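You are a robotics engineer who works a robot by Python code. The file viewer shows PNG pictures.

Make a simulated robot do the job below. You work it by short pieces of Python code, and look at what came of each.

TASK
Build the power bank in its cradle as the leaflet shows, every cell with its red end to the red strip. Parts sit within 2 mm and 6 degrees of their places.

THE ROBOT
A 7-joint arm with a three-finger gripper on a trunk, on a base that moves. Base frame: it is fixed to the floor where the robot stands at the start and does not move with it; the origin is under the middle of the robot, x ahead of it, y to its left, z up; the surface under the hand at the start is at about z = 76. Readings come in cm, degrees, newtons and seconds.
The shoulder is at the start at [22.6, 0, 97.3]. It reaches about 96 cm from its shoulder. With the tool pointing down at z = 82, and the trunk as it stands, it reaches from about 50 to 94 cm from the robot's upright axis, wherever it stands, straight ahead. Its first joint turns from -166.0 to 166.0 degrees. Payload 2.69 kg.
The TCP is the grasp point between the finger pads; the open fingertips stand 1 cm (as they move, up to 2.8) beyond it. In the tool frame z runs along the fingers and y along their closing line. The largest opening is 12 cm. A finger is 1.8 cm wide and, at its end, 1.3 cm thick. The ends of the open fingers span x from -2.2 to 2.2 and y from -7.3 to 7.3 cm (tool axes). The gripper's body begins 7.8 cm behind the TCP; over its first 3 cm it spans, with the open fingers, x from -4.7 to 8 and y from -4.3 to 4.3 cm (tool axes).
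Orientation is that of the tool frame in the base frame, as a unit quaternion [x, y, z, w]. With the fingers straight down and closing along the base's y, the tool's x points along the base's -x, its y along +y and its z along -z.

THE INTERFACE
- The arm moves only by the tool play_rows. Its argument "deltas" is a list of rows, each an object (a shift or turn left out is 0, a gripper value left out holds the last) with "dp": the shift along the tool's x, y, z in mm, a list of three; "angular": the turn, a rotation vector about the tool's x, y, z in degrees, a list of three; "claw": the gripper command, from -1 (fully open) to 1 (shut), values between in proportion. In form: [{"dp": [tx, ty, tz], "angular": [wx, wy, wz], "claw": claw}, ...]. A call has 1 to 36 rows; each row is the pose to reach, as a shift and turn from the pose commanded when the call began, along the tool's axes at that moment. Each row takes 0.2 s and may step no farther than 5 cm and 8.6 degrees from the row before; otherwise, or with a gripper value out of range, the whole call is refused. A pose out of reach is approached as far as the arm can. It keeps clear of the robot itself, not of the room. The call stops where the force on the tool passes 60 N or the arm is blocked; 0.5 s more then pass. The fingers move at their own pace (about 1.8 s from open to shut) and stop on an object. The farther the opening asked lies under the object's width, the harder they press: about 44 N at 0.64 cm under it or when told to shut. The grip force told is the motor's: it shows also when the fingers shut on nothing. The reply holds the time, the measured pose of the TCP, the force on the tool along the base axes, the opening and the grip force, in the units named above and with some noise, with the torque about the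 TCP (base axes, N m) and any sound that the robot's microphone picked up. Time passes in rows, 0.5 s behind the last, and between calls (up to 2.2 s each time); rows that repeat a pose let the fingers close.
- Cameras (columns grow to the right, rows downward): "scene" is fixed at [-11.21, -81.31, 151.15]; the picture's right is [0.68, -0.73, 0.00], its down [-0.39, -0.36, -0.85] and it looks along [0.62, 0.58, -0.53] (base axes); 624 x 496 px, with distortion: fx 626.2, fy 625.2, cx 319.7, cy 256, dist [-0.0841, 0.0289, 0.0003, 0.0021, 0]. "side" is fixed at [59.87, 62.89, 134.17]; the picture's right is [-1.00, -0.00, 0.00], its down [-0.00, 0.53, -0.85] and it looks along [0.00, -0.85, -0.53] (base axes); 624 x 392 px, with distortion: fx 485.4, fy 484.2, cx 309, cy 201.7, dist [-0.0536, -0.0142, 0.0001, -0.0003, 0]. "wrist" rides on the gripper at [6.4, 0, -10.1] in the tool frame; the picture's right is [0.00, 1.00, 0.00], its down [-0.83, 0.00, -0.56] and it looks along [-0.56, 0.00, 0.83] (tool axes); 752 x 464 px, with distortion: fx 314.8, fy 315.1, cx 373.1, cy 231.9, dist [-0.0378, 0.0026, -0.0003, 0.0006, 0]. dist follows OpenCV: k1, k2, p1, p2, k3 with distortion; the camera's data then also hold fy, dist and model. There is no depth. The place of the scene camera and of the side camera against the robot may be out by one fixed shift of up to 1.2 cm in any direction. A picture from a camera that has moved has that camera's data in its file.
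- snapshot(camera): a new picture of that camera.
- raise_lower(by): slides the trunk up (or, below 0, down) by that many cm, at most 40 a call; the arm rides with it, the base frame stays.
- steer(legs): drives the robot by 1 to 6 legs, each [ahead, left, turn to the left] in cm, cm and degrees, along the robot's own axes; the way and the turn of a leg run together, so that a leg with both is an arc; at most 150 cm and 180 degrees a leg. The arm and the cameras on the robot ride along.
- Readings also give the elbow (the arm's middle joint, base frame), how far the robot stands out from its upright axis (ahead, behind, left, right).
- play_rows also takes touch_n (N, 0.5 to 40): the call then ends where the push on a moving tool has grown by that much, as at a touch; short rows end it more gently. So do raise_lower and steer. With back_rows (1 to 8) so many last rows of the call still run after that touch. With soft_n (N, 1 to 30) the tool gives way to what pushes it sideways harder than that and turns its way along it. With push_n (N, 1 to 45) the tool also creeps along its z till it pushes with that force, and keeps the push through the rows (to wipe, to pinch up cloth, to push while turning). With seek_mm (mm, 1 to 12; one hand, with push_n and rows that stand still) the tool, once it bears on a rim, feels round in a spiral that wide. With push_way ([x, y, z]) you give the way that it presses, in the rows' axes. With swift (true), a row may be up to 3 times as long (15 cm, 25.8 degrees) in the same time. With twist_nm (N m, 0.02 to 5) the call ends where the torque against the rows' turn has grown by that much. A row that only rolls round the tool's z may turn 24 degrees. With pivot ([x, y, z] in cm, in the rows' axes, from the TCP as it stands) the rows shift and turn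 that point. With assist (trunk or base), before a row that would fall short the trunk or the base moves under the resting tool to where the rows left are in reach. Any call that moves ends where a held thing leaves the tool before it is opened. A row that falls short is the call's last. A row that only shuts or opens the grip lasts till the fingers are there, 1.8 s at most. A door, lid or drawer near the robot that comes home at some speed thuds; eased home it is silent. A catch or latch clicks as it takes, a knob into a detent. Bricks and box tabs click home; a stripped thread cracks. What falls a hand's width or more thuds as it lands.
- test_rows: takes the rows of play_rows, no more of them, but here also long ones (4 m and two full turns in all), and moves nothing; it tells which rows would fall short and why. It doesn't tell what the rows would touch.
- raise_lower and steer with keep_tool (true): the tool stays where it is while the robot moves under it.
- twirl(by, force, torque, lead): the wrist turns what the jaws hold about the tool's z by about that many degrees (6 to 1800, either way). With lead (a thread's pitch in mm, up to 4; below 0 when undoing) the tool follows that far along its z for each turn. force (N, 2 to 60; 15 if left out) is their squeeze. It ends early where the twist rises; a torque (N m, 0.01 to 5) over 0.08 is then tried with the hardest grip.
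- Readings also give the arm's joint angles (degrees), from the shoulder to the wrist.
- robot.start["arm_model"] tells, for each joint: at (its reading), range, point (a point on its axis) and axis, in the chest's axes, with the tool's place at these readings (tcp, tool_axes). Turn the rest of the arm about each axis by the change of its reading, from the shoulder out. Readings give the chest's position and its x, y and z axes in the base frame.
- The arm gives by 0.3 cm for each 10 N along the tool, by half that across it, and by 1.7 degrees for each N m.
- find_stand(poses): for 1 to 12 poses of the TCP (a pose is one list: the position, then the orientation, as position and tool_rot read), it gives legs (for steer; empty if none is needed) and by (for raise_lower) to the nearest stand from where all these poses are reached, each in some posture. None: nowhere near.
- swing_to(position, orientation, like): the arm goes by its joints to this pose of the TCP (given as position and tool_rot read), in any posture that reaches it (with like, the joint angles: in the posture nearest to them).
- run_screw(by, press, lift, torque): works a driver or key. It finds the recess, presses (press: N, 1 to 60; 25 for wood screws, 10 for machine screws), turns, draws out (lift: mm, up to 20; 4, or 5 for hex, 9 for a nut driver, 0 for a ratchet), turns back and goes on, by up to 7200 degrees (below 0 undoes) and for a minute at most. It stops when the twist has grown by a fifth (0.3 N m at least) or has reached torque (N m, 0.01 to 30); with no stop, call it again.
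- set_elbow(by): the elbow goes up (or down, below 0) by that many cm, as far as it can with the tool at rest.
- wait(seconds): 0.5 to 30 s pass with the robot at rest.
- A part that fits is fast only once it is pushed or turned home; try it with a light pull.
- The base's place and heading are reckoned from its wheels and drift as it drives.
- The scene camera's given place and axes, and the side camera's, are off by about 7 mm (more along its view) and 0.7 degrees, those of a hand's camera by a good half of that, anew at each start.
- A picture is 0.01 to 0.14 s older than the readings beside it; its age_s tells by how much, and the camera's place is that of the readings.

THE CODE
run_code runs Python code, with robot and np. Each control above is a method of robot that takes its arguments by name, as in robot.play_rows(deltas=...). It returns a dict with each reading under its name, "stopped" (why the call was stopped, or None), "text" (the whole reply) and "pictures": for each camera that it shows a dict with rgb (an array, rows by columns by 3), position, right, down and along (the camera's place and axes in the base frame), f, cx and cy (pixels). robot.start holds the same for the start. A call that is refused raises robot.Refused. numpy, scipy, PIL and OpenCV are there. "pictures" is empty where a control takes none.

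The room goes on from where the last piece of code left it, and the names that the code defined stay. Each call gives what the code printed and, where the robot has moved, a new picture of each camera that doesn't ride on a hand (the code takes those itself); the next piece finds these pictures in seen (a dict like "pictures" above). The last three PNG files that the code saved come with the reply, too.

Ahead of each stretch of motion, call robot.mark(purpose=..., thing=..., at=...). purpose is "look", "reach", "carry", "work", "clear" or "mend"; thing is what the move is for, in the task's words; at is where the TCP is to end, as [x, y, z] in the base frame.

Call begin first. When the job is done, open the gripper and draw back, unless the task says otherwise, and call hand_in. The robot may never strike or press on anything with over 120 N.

Request:
begin()

```text
The code runs in /workdir/runs/start0.
time: 0.0
position: [53.49, -20.49, 98.55]
tool_rot: [0.0, 1.0, 0.0, 0.0]
force: [-0.2, 0.1, -0.3]
wrist_torque: [0.01, -0.01, -0.02]
gripper_width: 11.97
gripper_force: 0.0
joint angles: [-29.1, 108.5, 61.2, 114.8, 60.0, 106.3, 85.1]
elbow: [53.28, 13.53, 110.29]
trunk travel left (down, up): [-55.0, 6.3]
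robot x, y, heading: [-0.19, -0.03, 0.1]
stands out: [61.5, 30.6, 30.6, 30.6]
chest position: [12.51, -0.02, 97.19]
chest axes: [[1.0, 0.0, 0.0], [0.0, 1.0, 0.0], [0.0, 0.0, 1.0]]
at 0 s; pictures: scene, side
```

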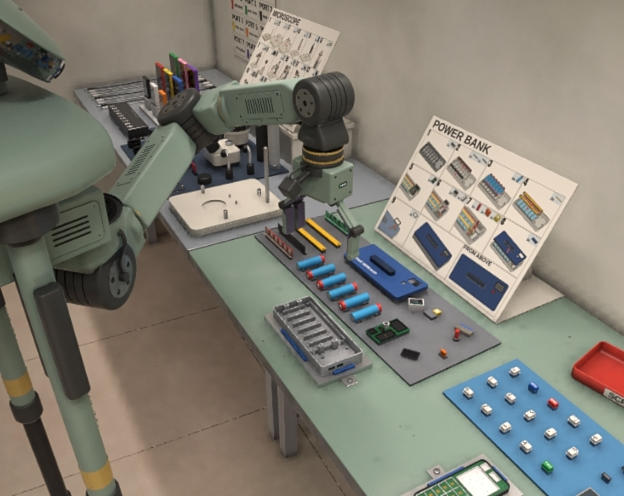

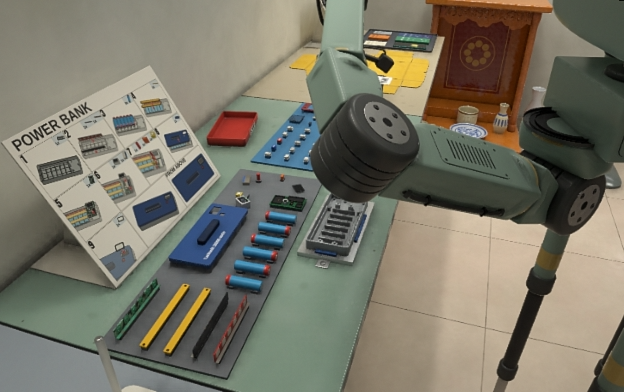

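```python
from PIL import Image
import cv2, json
print(robot.start.keys())
for k,v in robot.start.items():
    if k not in('pictures','text'): print(k,v)
r=robot.snapshot(camera='wrist')
print(r.keys())
p=r['pictures']['wrist']
print({k:v for k,v in p.items() if k!='rgb'})
for k,q in robot.start['pictures'].items(): print(k,{a:v for a,v in q.items() if a!='rgb'})
def save(im,name,s=1,box=None):
    if isinstance(im,dict): im=im['rgb']
    im=Image.fromarray(np.asarray(im).astype(np.uint8))
    if box: im=im.crop(box)
    im=im.resize((int(im.width*s),int(im.height*s)),Image.BICUBIC)
    im.save(name)
save(p,'w.png',2)
save(robot.start['pictures']['scene'],'a.png',5,(370,105,590,330))
save(robot.start['pictures']['side'],'b.png',5,(0,55,230,295))
```

```text
dict_keys(['stopped', 'text', 'time', 'position', 'tool_rot', 'force', 'wrist_torque', 'gripper_width', 'gripper_force', 'joint angles', 'elbow', 'trunk travel left (down, up)', 'robot x, y, heading', 'stands out', 'chest position', 'chest axes', 'pictures', 'arm_model'])
stopped None
time 0.0
position [53.49, -20.49, 98.55]
tool_rot [0.0, 1.0, 0.0, 0.0]
force [-0.2, 0.1, -0.3]
wrist_torque [0.01, -0.01, -0.02]
gripper_width 11.97
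gripper_force 0.0
joint angles [-29.1, 108.5, 61.2, 114.8, 60.0, 106.3, 85.1]
elbow [53.28, 13.53, 110.29]
trunk travel left (down, up) [-55.0, 6.3]
robot x, y, heading [-0.19, -0.03, 0.1]
stands out [61.5, 30.6, 30.6, 30.6]
chest position [12.51, -0.02, 97.19]
chest axes [[1.0, 0.0, 0.0], [0.0, 1.0, 0.0], [0.0, 0.0, 1.0]]
arm_model {'at': [-29.11, 108.48, 61.18, 114.83, 60.0, 106.35, 85.12], 'range': [[-164.0, 164.0], [-66.0, 124.0], [-147.0, 147.0], [2.0, 147.0], [-164.0, 164.0], [-115.0, 115.0], [-172.0, 172.0]], 'point': [[10.0, 0.0, 10.0], [10.0, 0.0, 0.0], [18.95, 4.98, 3.42], [40.86, 13.65, 13.02], [43.0, 2.87, 17.96], [40.99, -20.53, 24.86], [40.99, -20.53, 17.86]], 'axis': [[0.0, 0.0, -1.0], [0.4865, -0.8737, 0.0], [0.8286, 0.4614, 0.317], [0.4772, -0.286, -0.831], [-0.0822, -0.9559, 0.2819], [0.9963, -0.0857, -0.0001], [-0.0001, -0.0004, -1.0]], 'slides': [False, False, False, False, False, False, False], 'tcp': [40.99, -20.54, 1.32], 'tool_axes': [[-1.0, 0.0006, 0.0001], [0.0006, 1.0, -0.0004], [-0.0001, -0.0004, -1.0]]}
dict_keys(['stopped', 'text', 'taken', 'pictures'])
{'position': array([ 47.24, -20.51, 108.84]), 'right': array([-3.9e-03,  1.0e+00,  6.0e-04]), 'down': array([0.8308, 0.003 , 0.5565]), 'along': array([ 0.5565,  0.0027, -0.8308]), 'f': 314.8, 'cx': 373.1, 'cy': 231.9, 'fy': 315.1, 'dist': array([-0.0378,  0.0026, -0.0003,  0.0006,  0.    ]), 'model': 'radial', 'age_s': 0.032}
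scene {'position': array([-11.21, -81.31, 151.15]), 'right': array([ 0.6815, -0.7318,  0.    ]), 'down': array([-0.3887, -0.3619, -0.8473]), 'along': array([ 0.6201,  0.5774, -0.5311]), 'f': 626.2, 'cx': 319.7, 'cy': 256.0, 'fy': 625.2, 'dist': array([-0.0841,  0.0289,  0.0003,  0.0021,  0.    ]), 'model': 'radial', 'age_s': 0.092}
wrist {'position': array([ 47.24, -20.51, 108.84]), 'right': array([-3.9e-03,  1.0e+00,  6.0e-04]), 'down': array([0.8308, 0.003 , 0.5565]), 'along': array([ 0.5565,  0.0027, -0.8308]), 'f': 314.8, 'cx': 373.1, 'cy': 231.9, 'fy': 315.1, 'dist': array([-0.0378,  0.0026, -0.0003,  0.0006,  0.    ]), 'model': 'radial', 'age_s': 0.032}
side {'position': array([ 59.87,  62.89, 134.17]), 'right': array([-1.    , -0.0026,  0.    ]), 'down': array([-0.0014,  0.5325, -0.8464]), 'along': array([ 0.0022, -0.8464, -0.5325]), 'f': 485.4, 'cx': 309.0, 'cy': 201.7, 'fy': 484.2, 'dist': array([-0.0536, -0.0142,  0.0001, -0.0003,  0.    ]), 'model': 'radial', 'age_s': 0.118}
at 0 s; pictures: w.png, a.png, b.png
```

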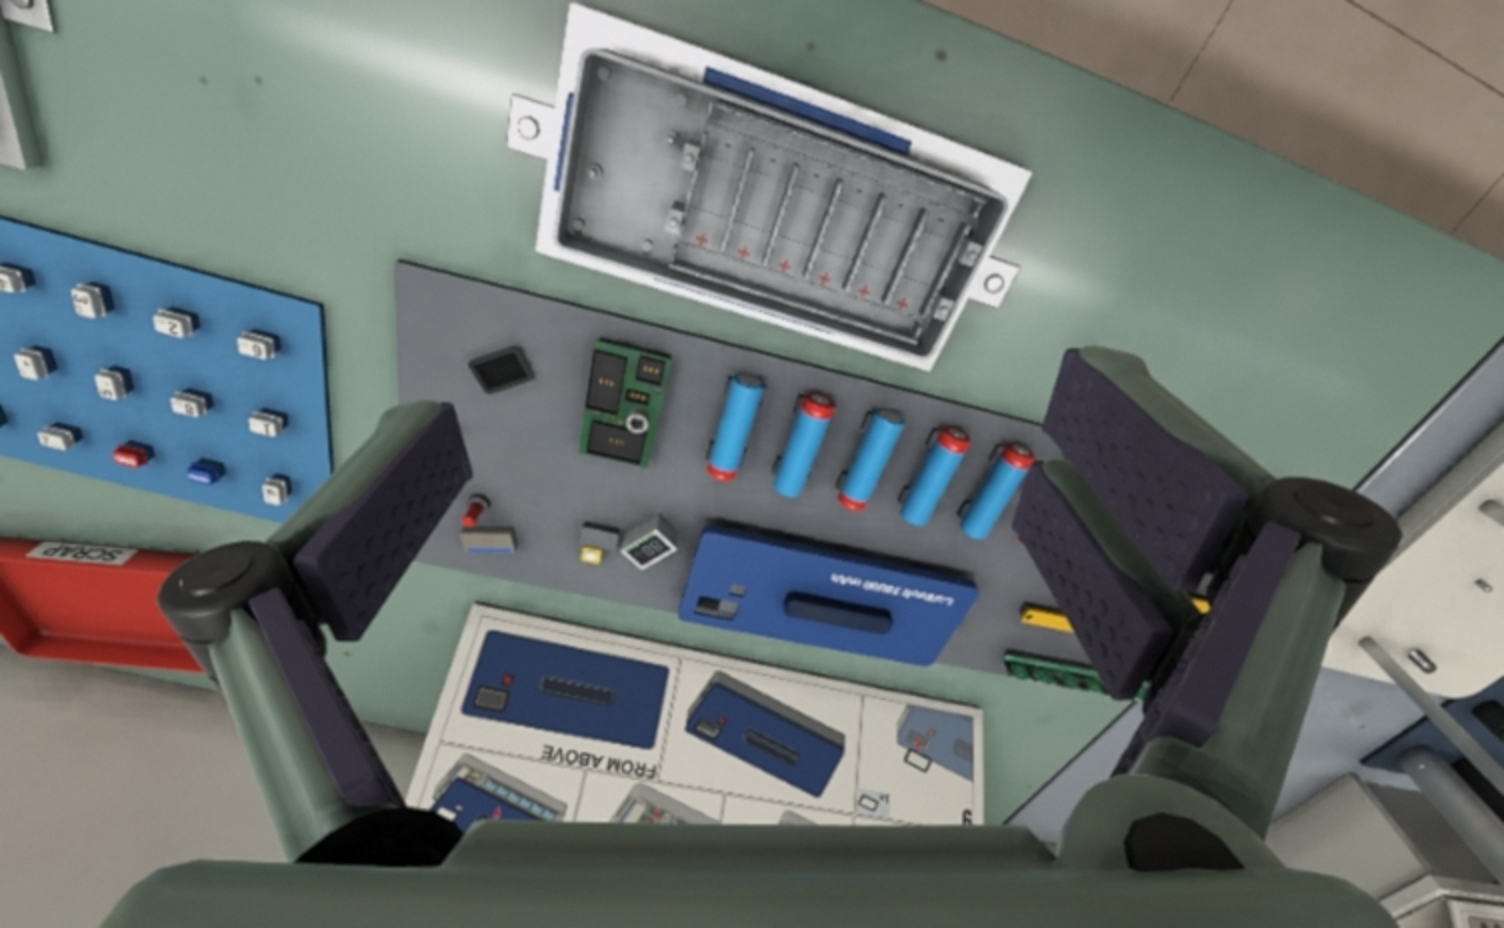

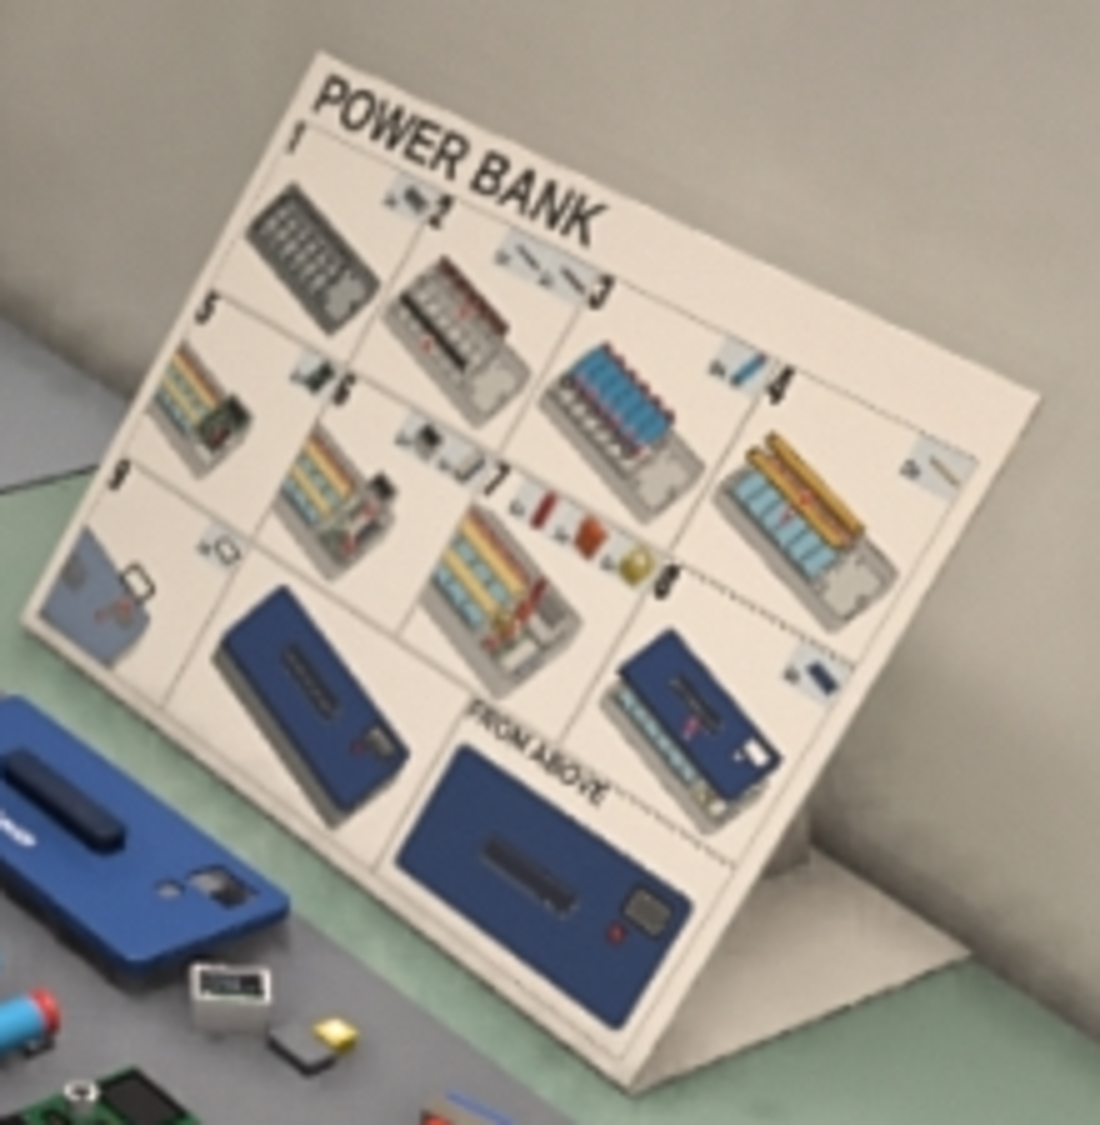

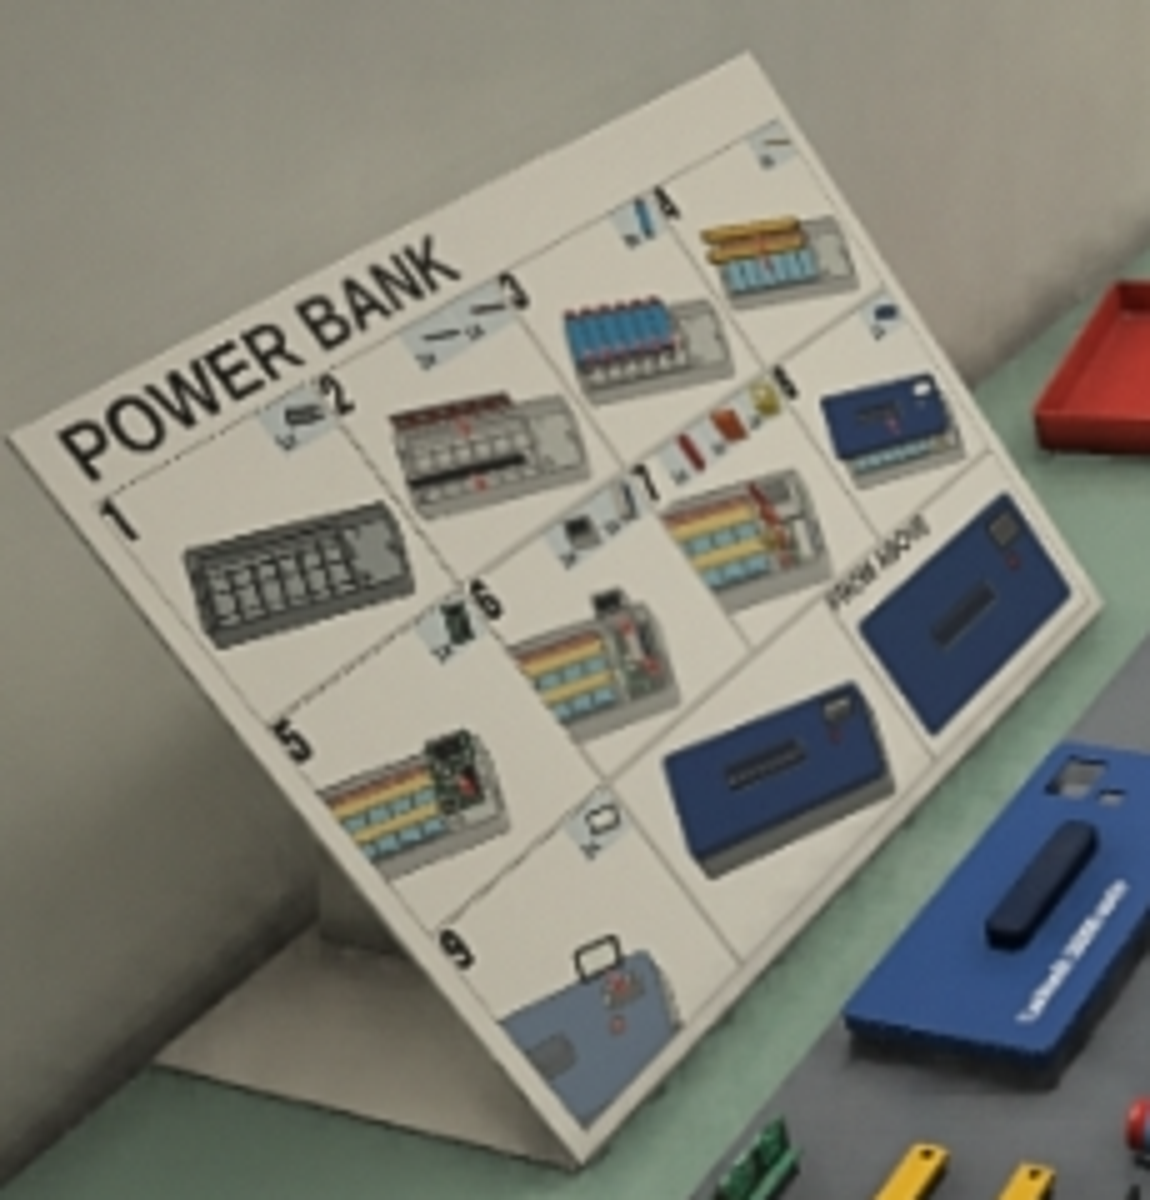

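```python
def snap(cam,n=1):
    ps=[robot.snapshot(camera=cam)['pictures'][cam] for i in range(n)]
    p=dict(ps[-1]); p['rgb']=np.mean([q['rgb'].astype(float) for q in ps],0).round().clip(0,255).astype(np.uint8)
    p['position']=np.mean([q['position'] for q in ps],0)
    for k in('right','down','along'):
        v=np.mean([q[k] for q in ps],0); p[k]=v/np.linalg.norm(v)
    return p
S0=snap('scene',6); D0=snap('side',6); W0=snap('wrist',6)
save(S0,'a.png',5,(245,195,510,400))
save(D0,'b.png',5,(100,160,380,392))
save(W0,'w.png',4,(190,0,560,350))
```

```text
at 0 s; pictures: a.png, b.png, w.png
```

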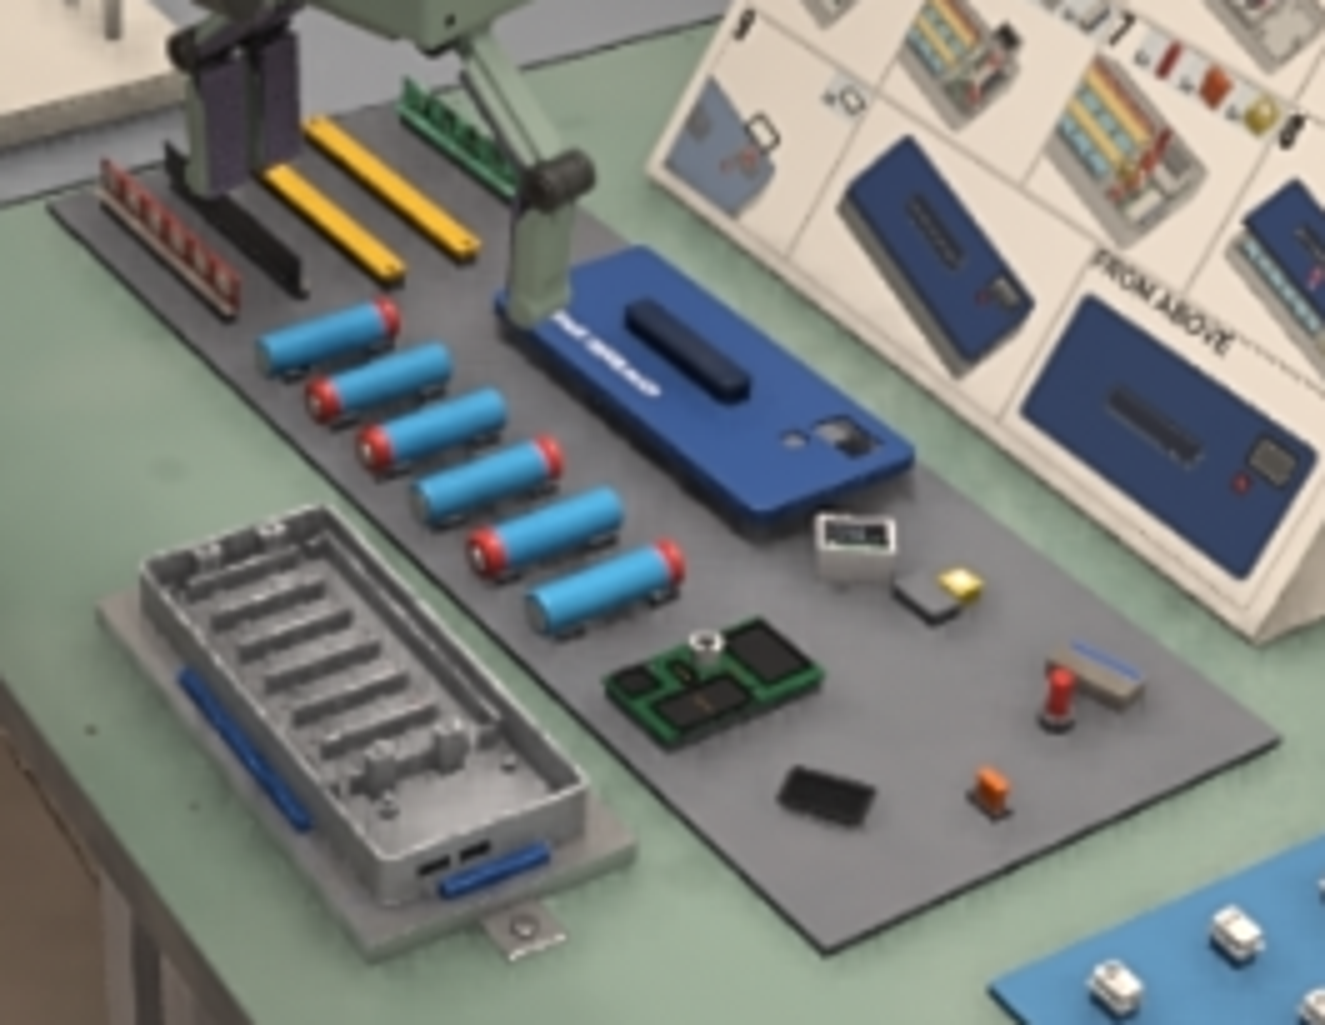

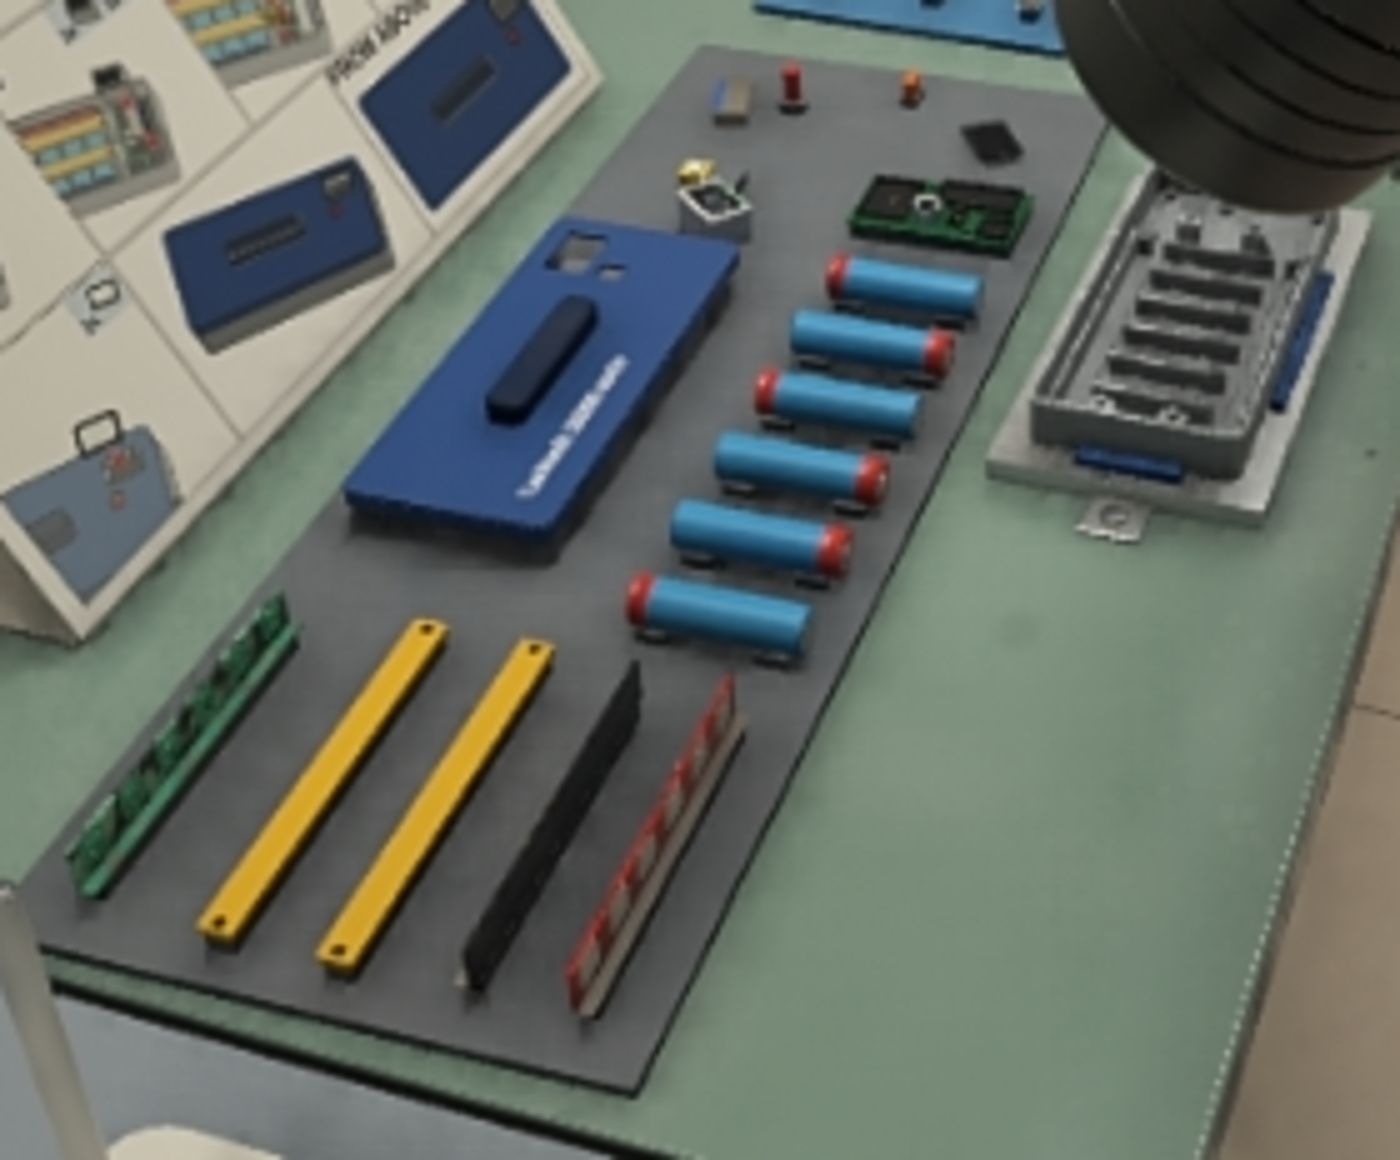

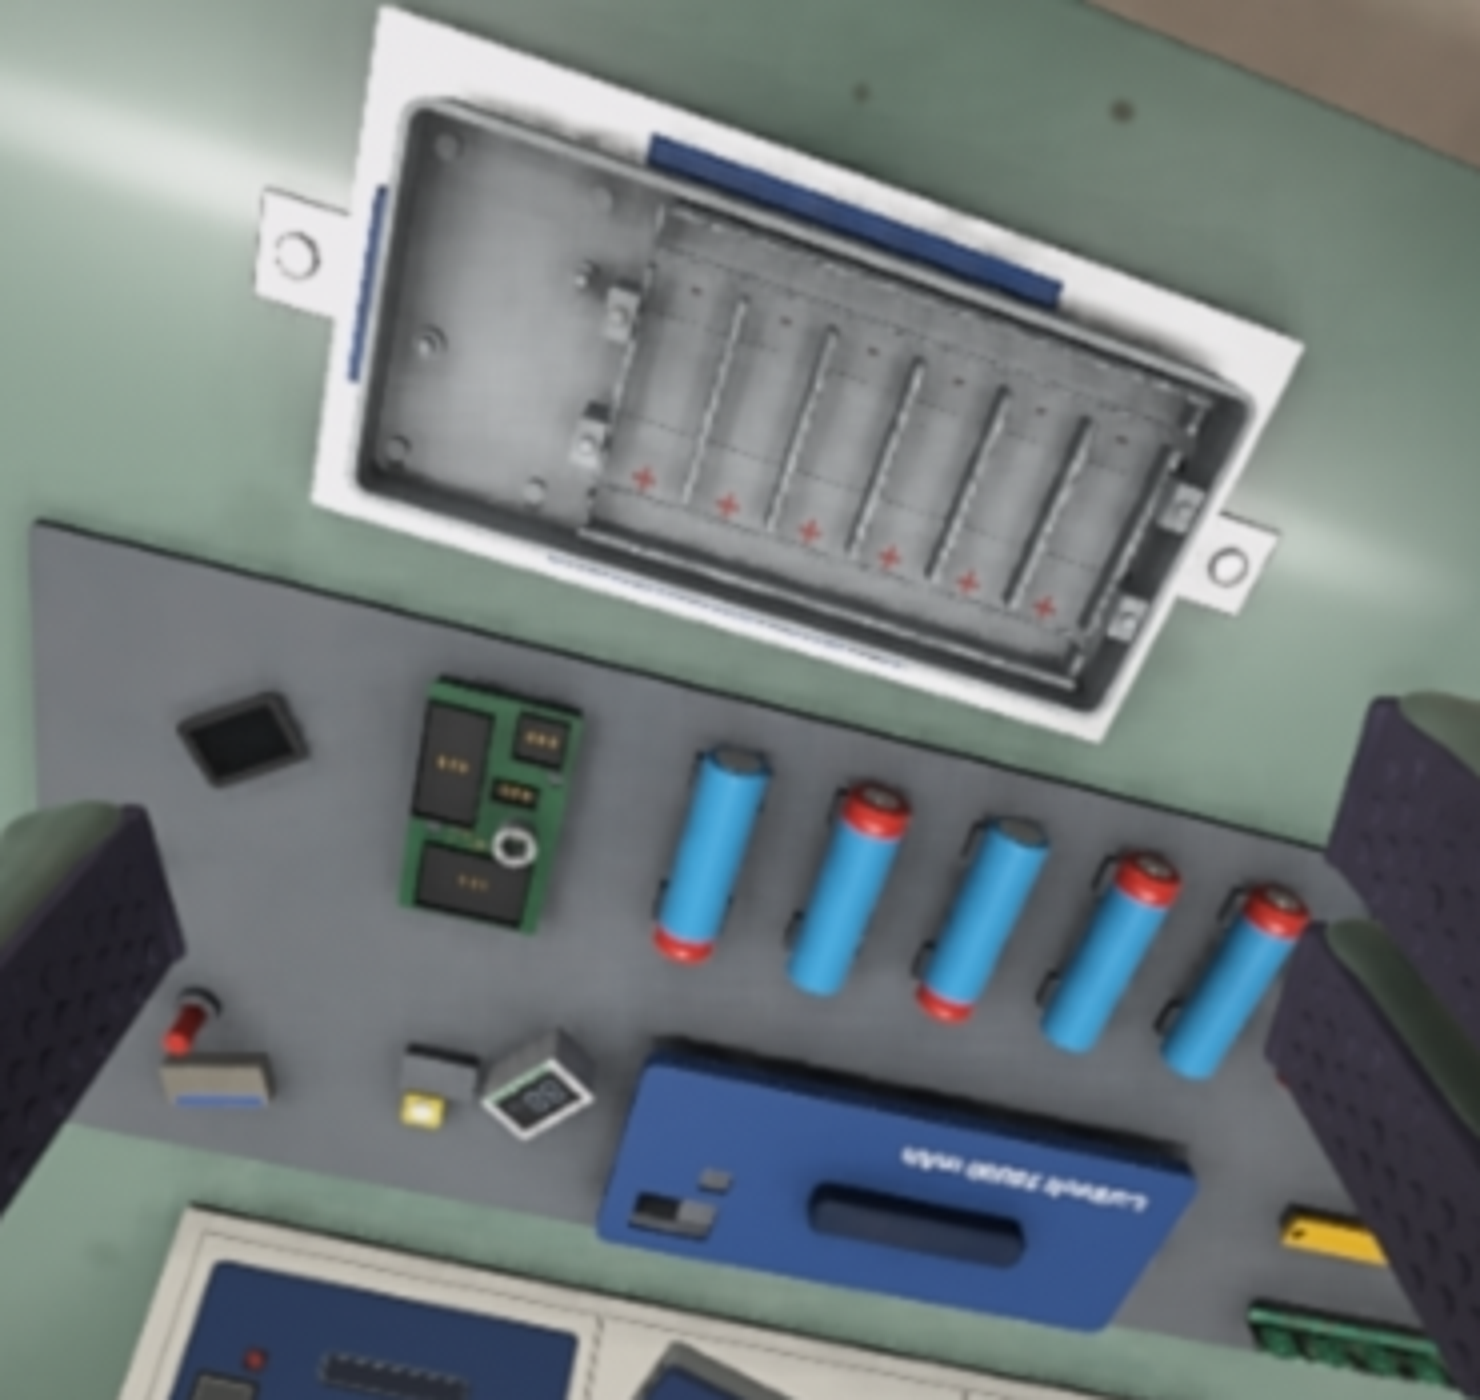

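```python
from scipy.spatial.transform import Rotation as Rot, Slerp
from scipy.optimize import least_squares
np.set_printoptions(precision=3,suppress=True,linewidth=150)
def KK(p): return np.array([[p['f'],0,p['cx']],[0,p['fy'],p['cy']],[0,0,1.]])
def RR(p):
    M=np.array([p['right'],p['down'],p['along']],float); u,s,vt=np.linalg.svd(M); return u@vt
def ray(p,uv):
    n=cv2.undistortPointsIter(np.array(uv,float).reshape(-1,1,2),KK(p),np.array(p['dist'],float),None,None,(3,50,1e-9)).reshape(-1,2)
    d=np.c_[n,np.ones(len(n))]@RR(p); d/=np.linalg.norm(d,axis=1)[:,None]
    return d[0] if np.ndim(uv)==1 else d
def onz(p,uv,z):
    d=ray(p,uv); o=np.array(p['position'])
    return o+d*((z-o[2])/d[...,2])[...,None]
def proj(p,X):
    X=np.array(X,float); c=(X.reshape(-1,3)-p['position'])@RR(p).T
    x=c[:,0]/c[:,2]; y=c[:,1]/c[:,2]; k1,k2,p1,p2,k3=p['dist']; r2=x*x+y*y
    f=1+k1*r2+k2*r2*r2+k3*r2**3
    xd=x*f+2*p1*x*y+p2*(r2+2*x*x); yd=y*f+p1*(r2+2*y*y)+2*p2*x*y
    uv=np.c_[p['f']*xd+p['cx'],p['fy']*yd+p['cy']]
    return uv.reshape(X.shape[:-1]+(2,))
def tri(obs):
    A=np.zeros((3,3));b=np.zeros(3)
    for p,uv in obs:
        d=ray(p,uv);M=np.eye(3)-np.outer(d,d);A+=M;b+=M@p['position']
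    X=np.linalg.solve(A,b)
    return X,[np.round(proj(p,X)-uv,1) for p,uv in obs]
def z2(uv,s,o): return (np.array(uv)+.5)/s-.5+np.array(o)
sc=lambda *a:(S0,z2(a,5,(245,195))); sd=lambda *a:(D0,z2(a,5,(100,160))); wr=lambda *a:(W0,z2(a,4,(190,0)))
pts={'bolt-':[sc(524,926),wr(296,255)],'bolt+':[sd(1113,516),wr(1228,567)],
'matc1':[sc(826,950),wr(36,522)],'matc2':[sc(1279,738),sd(701,45)],'matc3':[sc(48,206),sd(637,1088)],
'btn':[sc(1061,675),sd(792,68),wr(178,1042)],'led':[sc(960,577),sd(696,166),wr(422,1111)],
'tube':[sc(706,641),sd(926,202),wr(514,846)],'win':[sc(826,793),sd(992,140),wr(243,741)],
'fuse':[sc(991,774),sd(911,74)],'disp':[sc(855,532),sd(715,197),wr(538,1099)],
'plate1':[sc(634,845),wr(313,498)],'plate2':[sd(988,463),wr(1100,742)],'plate3':[sc(97,603),sd(1265,511),wr(1303,346)],'plate4':[sc(372,945),sd(1372,212),wr(383,6)],
'lidsq':[sc(794,438),sd(612,272),wr(716,1180)]}
for k,o in pts.items(): print(k,*tri(o))
# leaflet
sc2=lambda *a:(S0,z2(a,5,(370,105))); sd2=lambda *a:(D0,z2(a,5,(0,55)))
for k,o in {'TL':[sc2(320,52),sd2(6,436)],'TR':[sc2(1041,394),sd2(748,50)],'BL':[sc2(20,622),sd2(583,1160)],'BR':[sc2(630,1088),sd2(1103,600)]}.items(): print(k,*tri(o))
```

```text
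bolt- [ 50.405 -30.756  76.111] [array([-0.6,  0.2]), array([-0.6,  1. ])]
bolt+ [57.561 -7.512 76.387] [array([0.2, 0.1]), array([-0.1,  0.3])]
matc1 [ 56.703 -38.925  75.801] [array([-0.8,  0.5]), array([-0.6,  1.3])]
matc2 [ 77.47  -44.882  76.071] [array([ 0.6, -0.7]), array([0.5, 0.5])]
matc3 [72.001 17.795 76.128] [array([-1. ,  0.7]), array([-1.7, -1.2])]
btn [ 72.206 -38.095  78.369] [array([-0.6, -0.1]), array([0.2, 0.9]), array([-2.1,  1.5])]
led [ 76.035 -31.126  77.199] [array([-0.8, -0. ]), array([-0. ,  0.7]), array([-1.7,  1.2])]
tube [ 65.32  -26.865  77.953] [array([-0.7, -0.2]), array([0.3, 0.7]), array([-1.7,  1.5])]
win [ 62.658 -34.505  76.608] [array([-0.7, -0.1]), array([0.1, 0.6]), array([-1.8,  1.2])]
fuse [ 66.592 -39.043  77.712] [array([ 0.4, -0.3]), array([0.3, 0.2])]
disp [ 74.624 -26.987  78.119] [array([-0.9, -0.2]), array([-0.1,  0.7]), array([-1.9,  1. ])]
plate1 [ 55.891 -31.182  76.471] [array([-0.4,  0.2]), array([-0.4,  0.7])]
plate2 [ 62.338 -10.198  76.807] [array([-0.2, -0.1]), array([ 0.1, -0.3])]
plate3 [52.091 -7.237 76.913] [array([-1.3, -0.2]), array([-0.6, -0.2]), array([-1.9,  0.4])]
plate4 [ 45.669 -27.994  76.84 ] [array([-0.8, -0.3]), array([0.2, 0.4]), array([-1.9,  1.4])]
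lidsq [ 78.293 -21.231  78.057] [array([-1.1, -0.1]), array([-0.2,  0.5]), array([-1.8,  0.9])]
TL [108.9    -5.499 102.307] [array([ 0., -0.]), array([0., 0.])]
TR [ 96.317 -45.73  102.468] [array([ 0.3, -0.6]), array([0.3, 0.5])]
BL [94.183 -0.963 76.177] [array([-0.1,  0.1]), array([-0.2, -0.1])]
BR [ 81.855 -41.301  76.344] [array([ 0.5, -0.6]), array([0.4, 0.4])]
at 0 s; pictures: none, as the robot has not moved
```

```python
R0=np.diag([-1.,1,-1])
def Rz(a): return Rot.from_euler('z',a,degrees=True).as_matrix()
def Rt(yaw,tilt=0,roll=0):
    # tilt>0: fingers swing toward tool -x (away from the camera)
    return Rz(yaw)@R0@Rot.from_euler('y',-tilt,degrees=True).as_matrix()@Rot.from_euler('x',roll,degrees=True).as_matrix()
def Rq(q): return Rot.from_quat(q).as_matrix()
class St: pass
st=St(); st.p=np.array(robot.start['position']); st.R=Rq(robot.start['tool_rot']); st.claw=-1.; st.r=robot.start
def rows_from(poses):
    out=[]
    for p,R,c in poses:
        d={'dp':[float(v) for v in st.R.T@(np.array(p)-st.p)*10],'angular':[float(v) for v in Rot.from_matrix(st.R.T@R).as_rotvec(degrees=True)]}
        if c is not None: d['claw']=float(np.clip(c,-1,1))
        out.append(d)
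    return out
def show(r):
    print('t',r['time'],'p',r['position'],'F',r['force'],'T',r['wrist_torque'],'w',r['gripper_width'],'gf',r['gripper_force'],'stop',r['stopped'])
    known=('time','position','tool_rot','force','wrist_torque','gripper_','joint angles','elbow','trunk travel','robot x','stands out','chest ')
    for l in r['text'].split('\n'):
        if not l.startswith(known): print('   >',l)
def play(poses,quiet=False,**kw):
    r=robot.play_rows(deltas=rows_from(poses),**kw); st.r=r
    if r['stopped']:
        st.p=np.array(r['position']); st.R=Rq(r['tool_rot'])
    else:
        st.p=np.array(poses[-1][0],float); st.R=poses[-1][1]
    for p,R,c in poses:
        if c is not None: st.claw=c
    if not quiet:
        show(r); print('   err',np.array(r['position'])-st.p,Rot.from_matrix(Rq(r['tool_rot'])@st.R.T).as_rotvec(degrees=True),'j',r['joint angles'])
    return r
def path(wps,v=3.0,w=7.5,blend=2.0,claw=None,start=None,nmin=2):
    """smooth path through waypoints (p,R); v cm/row, w deg/row at most"""
    P=[st.p if start is None else np.array(start[0],float)]+[np.array(a[0],float) for a in wps]; Rs=[st.R if start is None else start[1]]+[a[1] for a in wps]
    rv=[Rot.from_matrix(Rs[i+1]@Rs[i].T).as_rotvec() for i in range(len(wps))]
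    L=[max(np.linalg.norm(P[i+1]-P[i])/v,np.degrees(np.linalg.norm(rv[i]))/w,1e-3) for i in range(len(wps))]
    T=np.r_[0,np.cumsum(L)]; sl=Slerp(T,Rot.from_matrix(Rs)); P=np.array(P)
    def pos(t):
        h=min(blend/v,t,T[-1]-t); ts=np.linspace(t-h,t+h,21)
        return np.array([np.interp(ts,T,P[:,k]).mean() for k in range(3)])
    ramp=min(1.5,T[-1]); n=max(nmin,int(np.ceil(T[-1]+ramp)))
    tt=np.linspace(0,n,n*20+1); vel=np.clip(np.minimum(tt,n-tt)/ramp,0,1); s=np.r_[0,np.cumsum((vel[1:]+vel[:-1])/2)]; s=np.clip(s/s[-1]*T[-1],0,T[-1])
    return [(pos(s[i*20]),sl(s[i*20]).as_matrix(),claw) for i in range(1,n+1)]
def go(wps,quiet=False,kw={},**k):
    ps=path(wps,**k)
    while ps:
        r=play(ps[:36],quiet=quiet,**kw); ps=ps[36:]
        if r['stopped']: break
    return r
def test(wps,**k):
    ps=path(wps,**k); r=robot.test_rows(deltas=rows_from(ps[:36])); print(len(ps),r['text'])
# wrist cam in tool frame
Rm=Rq(robot.start['tool_rot']); camR=RR(W0)@Rm; camp=Rm.T@(W0['position']-np.array(robot.start['position'])); print(camR,camp)
def vcam(p,R):
    q=dict(W0); M=camR@R.T; q.update(position=np.array(p)+R@camp,right=M[0],down=M[1],along=M[2]); return q
LTL,LTR,LBL,LBR=map(np.array,([108.9,-5.5,102.3],[96.3,-45.7,102.4],[94.2,-.96,76.2],[81.85,-41.3,76.3]))
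def warp_leaf(p,W=1680,H=1200):
    u,v=np.meshgrid(np.linspace(0,1,W),np.linspace(0,1,H)); X=(LTL*(1-u)[...,None]+LTR*u[...,None])*(1-v)[...,None]+(LBL*(1-u)[...,None]+LBR*u[...,None])*v[...,None]
    uv=proj(p,X).astype(np.float32); return cv2.remap(p['rgb'],uv[...,0],uv[...,1],cv2.INTER_CUBIC)
save(warp_leaf(S0),'a.png',.8)
C=(LTL+LTR+LBL+LBR)/4; n=np.cross(LBL-LTL,LTR-LTL); n/=np.linalg.norm(n); print(n)
up=(LTL-LBL)/np.linalg.norm(LTL-LBL)
Rl=Rt(-17,38); cp=C+21*n+0*up; pl=cp-Rl@camp; print(pl)
q=vcam(pl,Rl); im=W0['rgb'].copy()
for u in np.linspace(0,1,5):
    X=np.linspace(LTL*(1-u)+LTR*u,LBL*(1-u)+LBR*u,20); cv2.polylines(im,[proj(q,X).astype(np.int32)],False,(255,0,0))
for v in (0,.11,.4,.68,.97):
    X=np.linspace(LTL*(1-v)+LBL*v,LTR*(1-v)+LBR*v,20); cv2.polylines(im,[proj(q,X).astype(np.int32)],False,(255,0,0))
save(im,'w.png',1.5)
test([(pl,Rl)])
```

```text
[[ 0.004  1.    -0.001]
 [-0.831  0.003 -0.557]
 [-0.557  0.003  0.831]] [  6.25  -0.02 -10.29]
[-0.822  0.259  0.508]
[ 88.831 -21.203  95.703]
14 every row is in reach
at 0 s; pictures: scene, side, a.png, w.png
```

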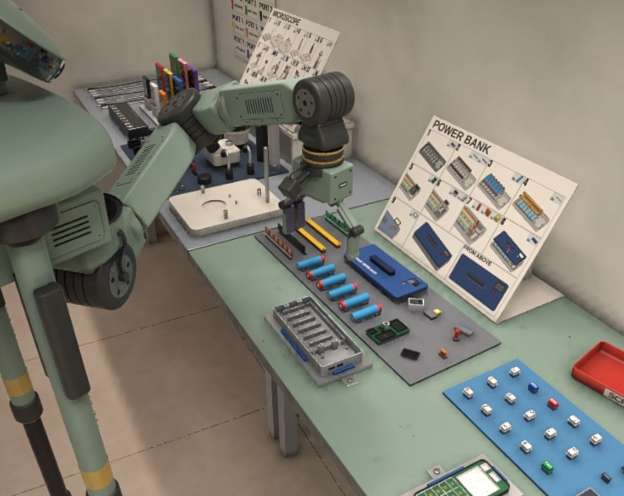

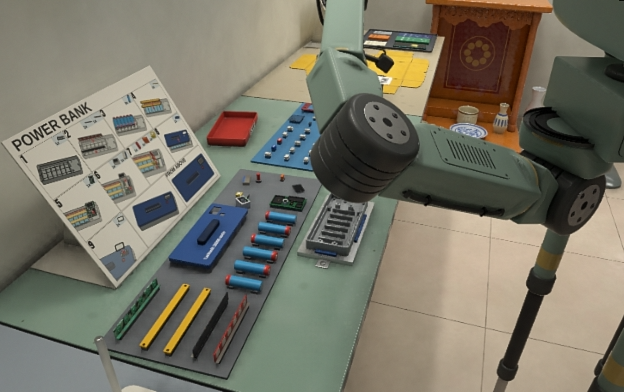

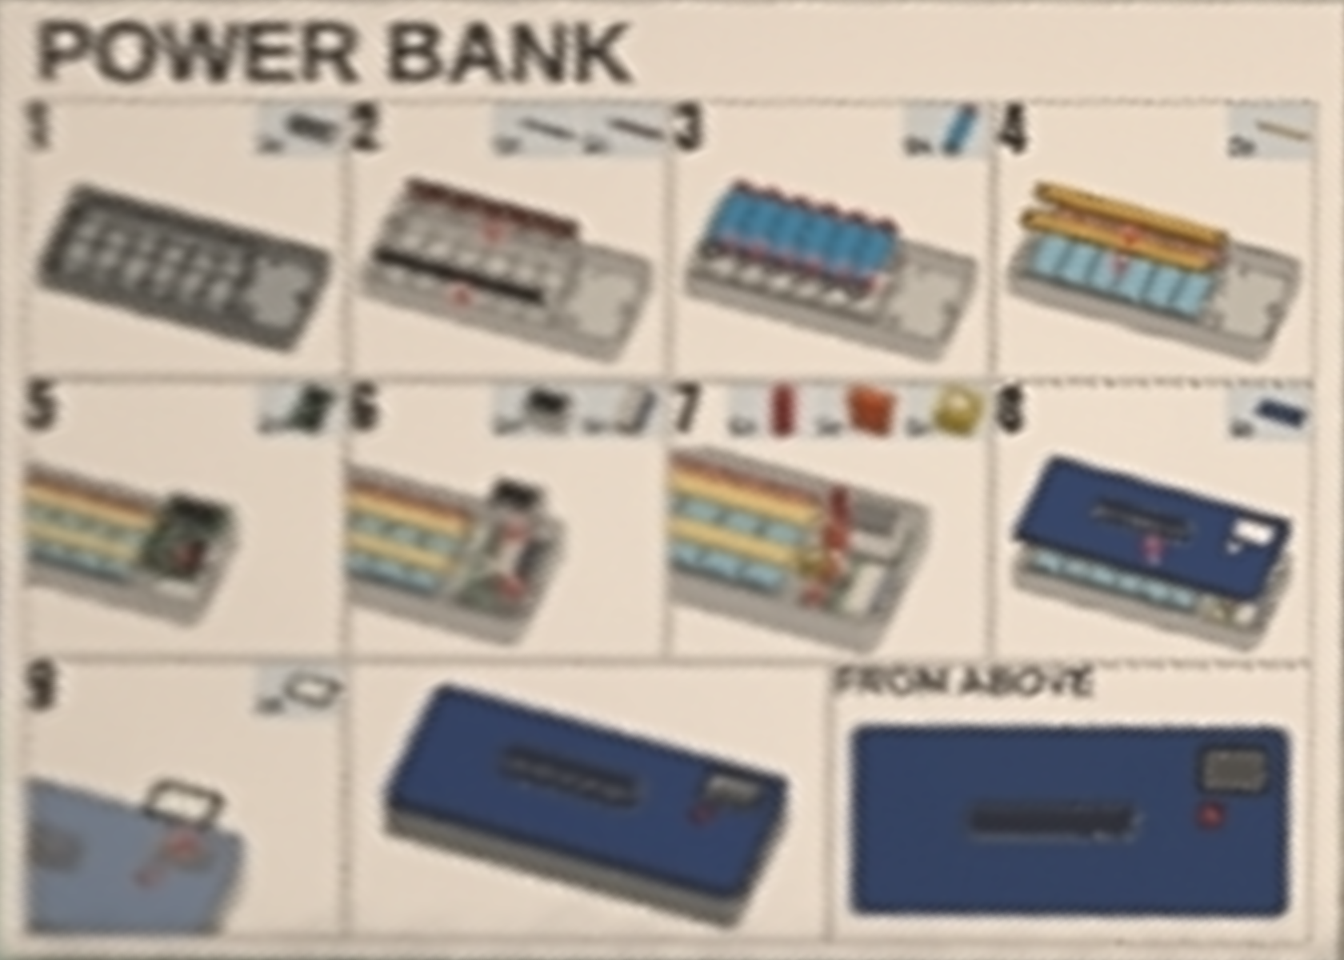

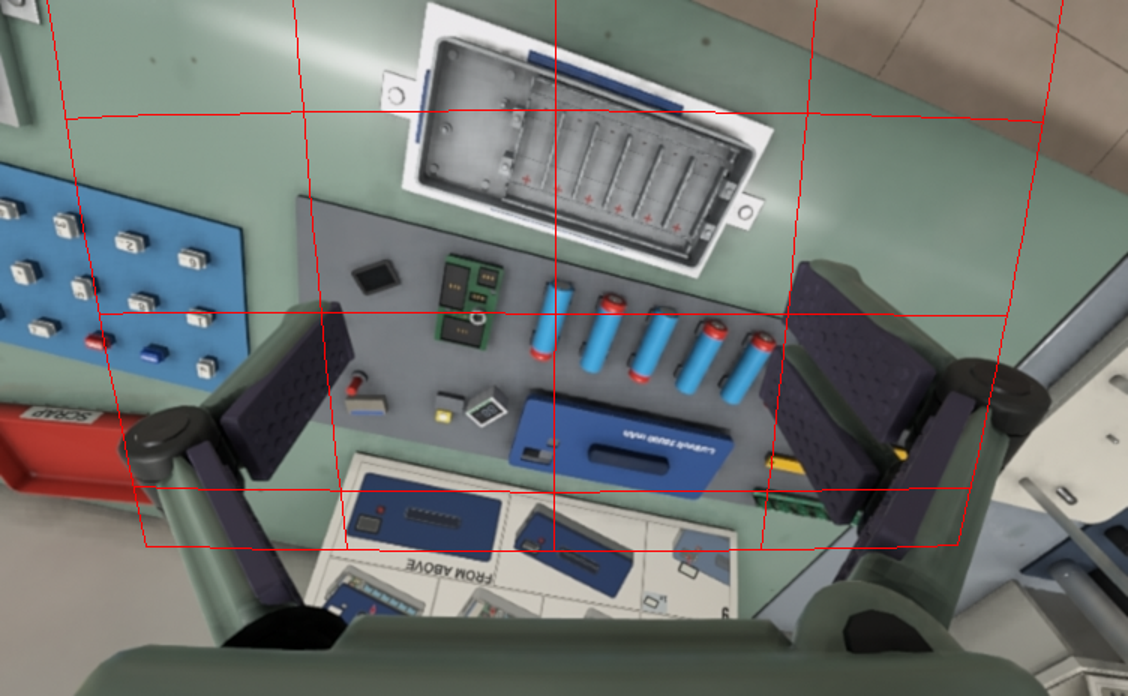

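```python
Rl=Rt(-17,31); cp=C+18.5*n+0.3*up; pl=cp-Rl@camp; print(pl,(pl-C)@n)
robot.mark(purpose='look',thing='leaflet',at=[float(x) for x in pl])
r=go([(pl,Rl)])
L1=snap('wrist',6)
save(L1['rgb'][::-1,::-1],'w.png',2)
```

```text
[ 90.454 -21.719  93.352] 6.475380337512305
t 3.5 p [90.64, -21.72, 93.42] F [0.1, -0.2, 0.0] T [0.0, -0.02, -0.01] w 11.97 gf 0.0 stop None
   > joints allow a turn about the tool's z of: [30.0, -340.0]
   err [ 0.186 -0.001  0.068] [-0.033  0.037 -0.079] j [-20.7, 102.3, 80.8, 74.9, 99.8, 77.7, 140.7]
at 3 s; pictures: scene, side, w.png
```

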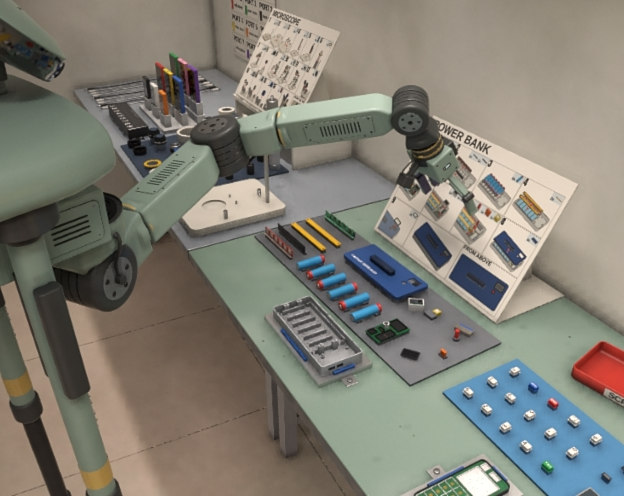

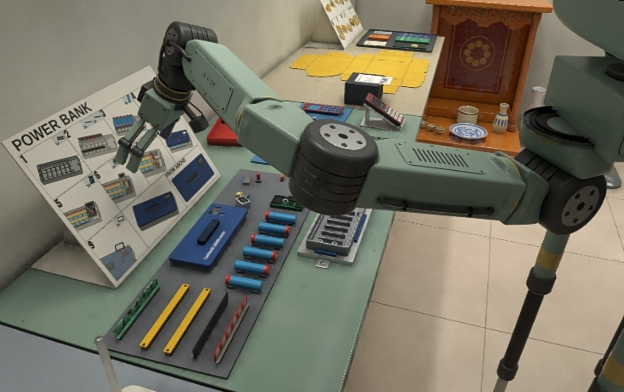

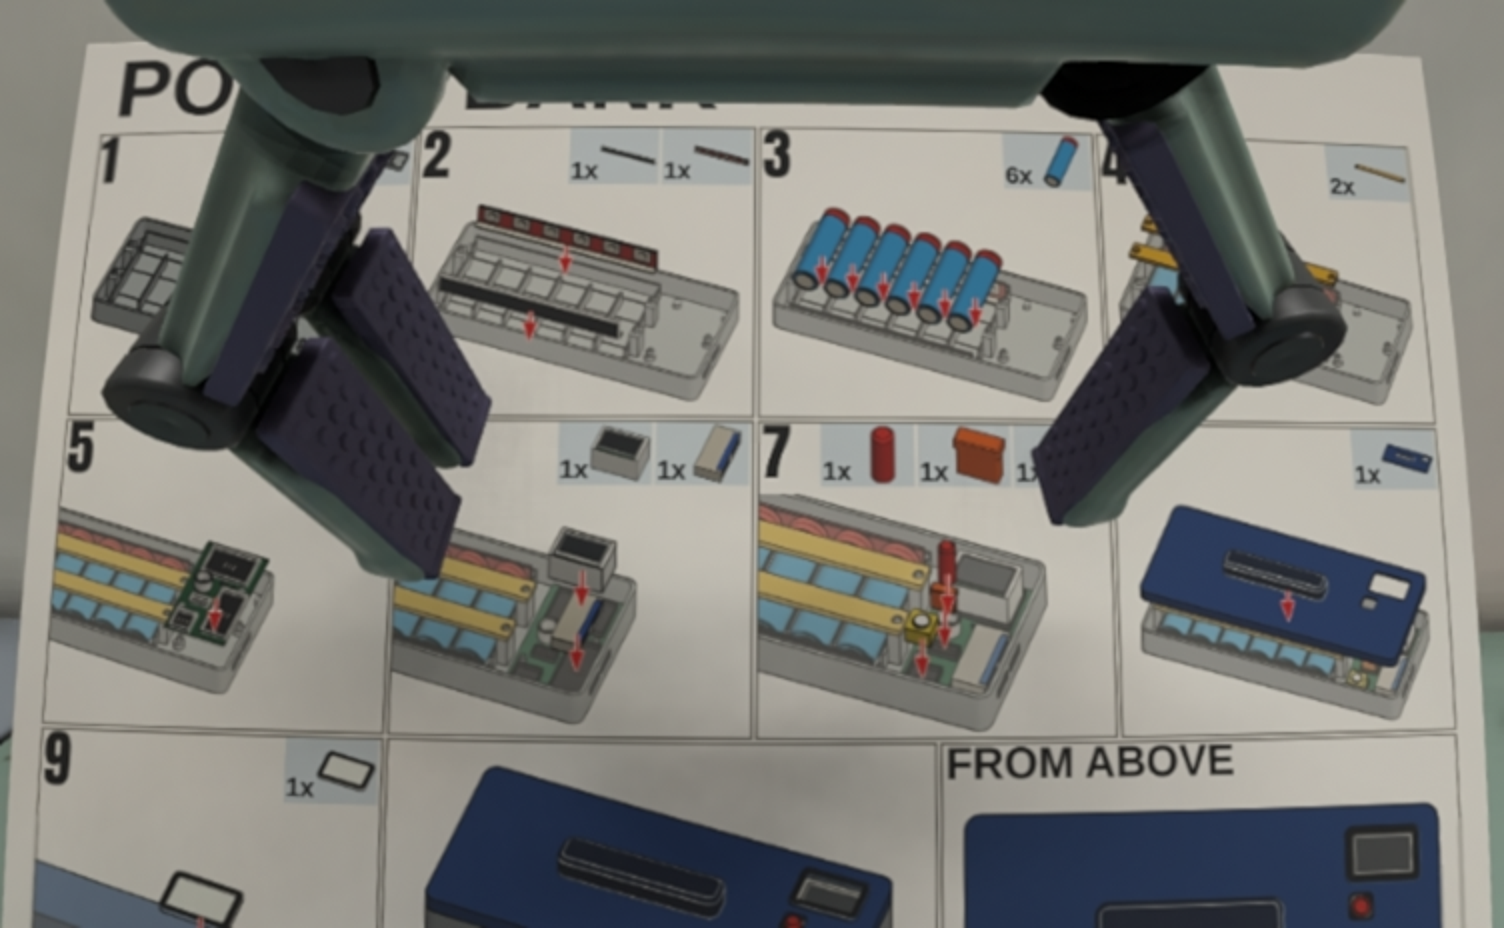

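```python
im=L1['rgb'][::-1,::-1]
save(im,'a.png',4.5,(205,60,550,210))
save(im,'b.png',4.5,(190,205,550,370))
save(im,'w.png',6,(20,250,190,370))
S1=snap('scene',6); D1=snap('side',6)
```

```text
at 3 s; pictures: a.png, b.png, w.png
```

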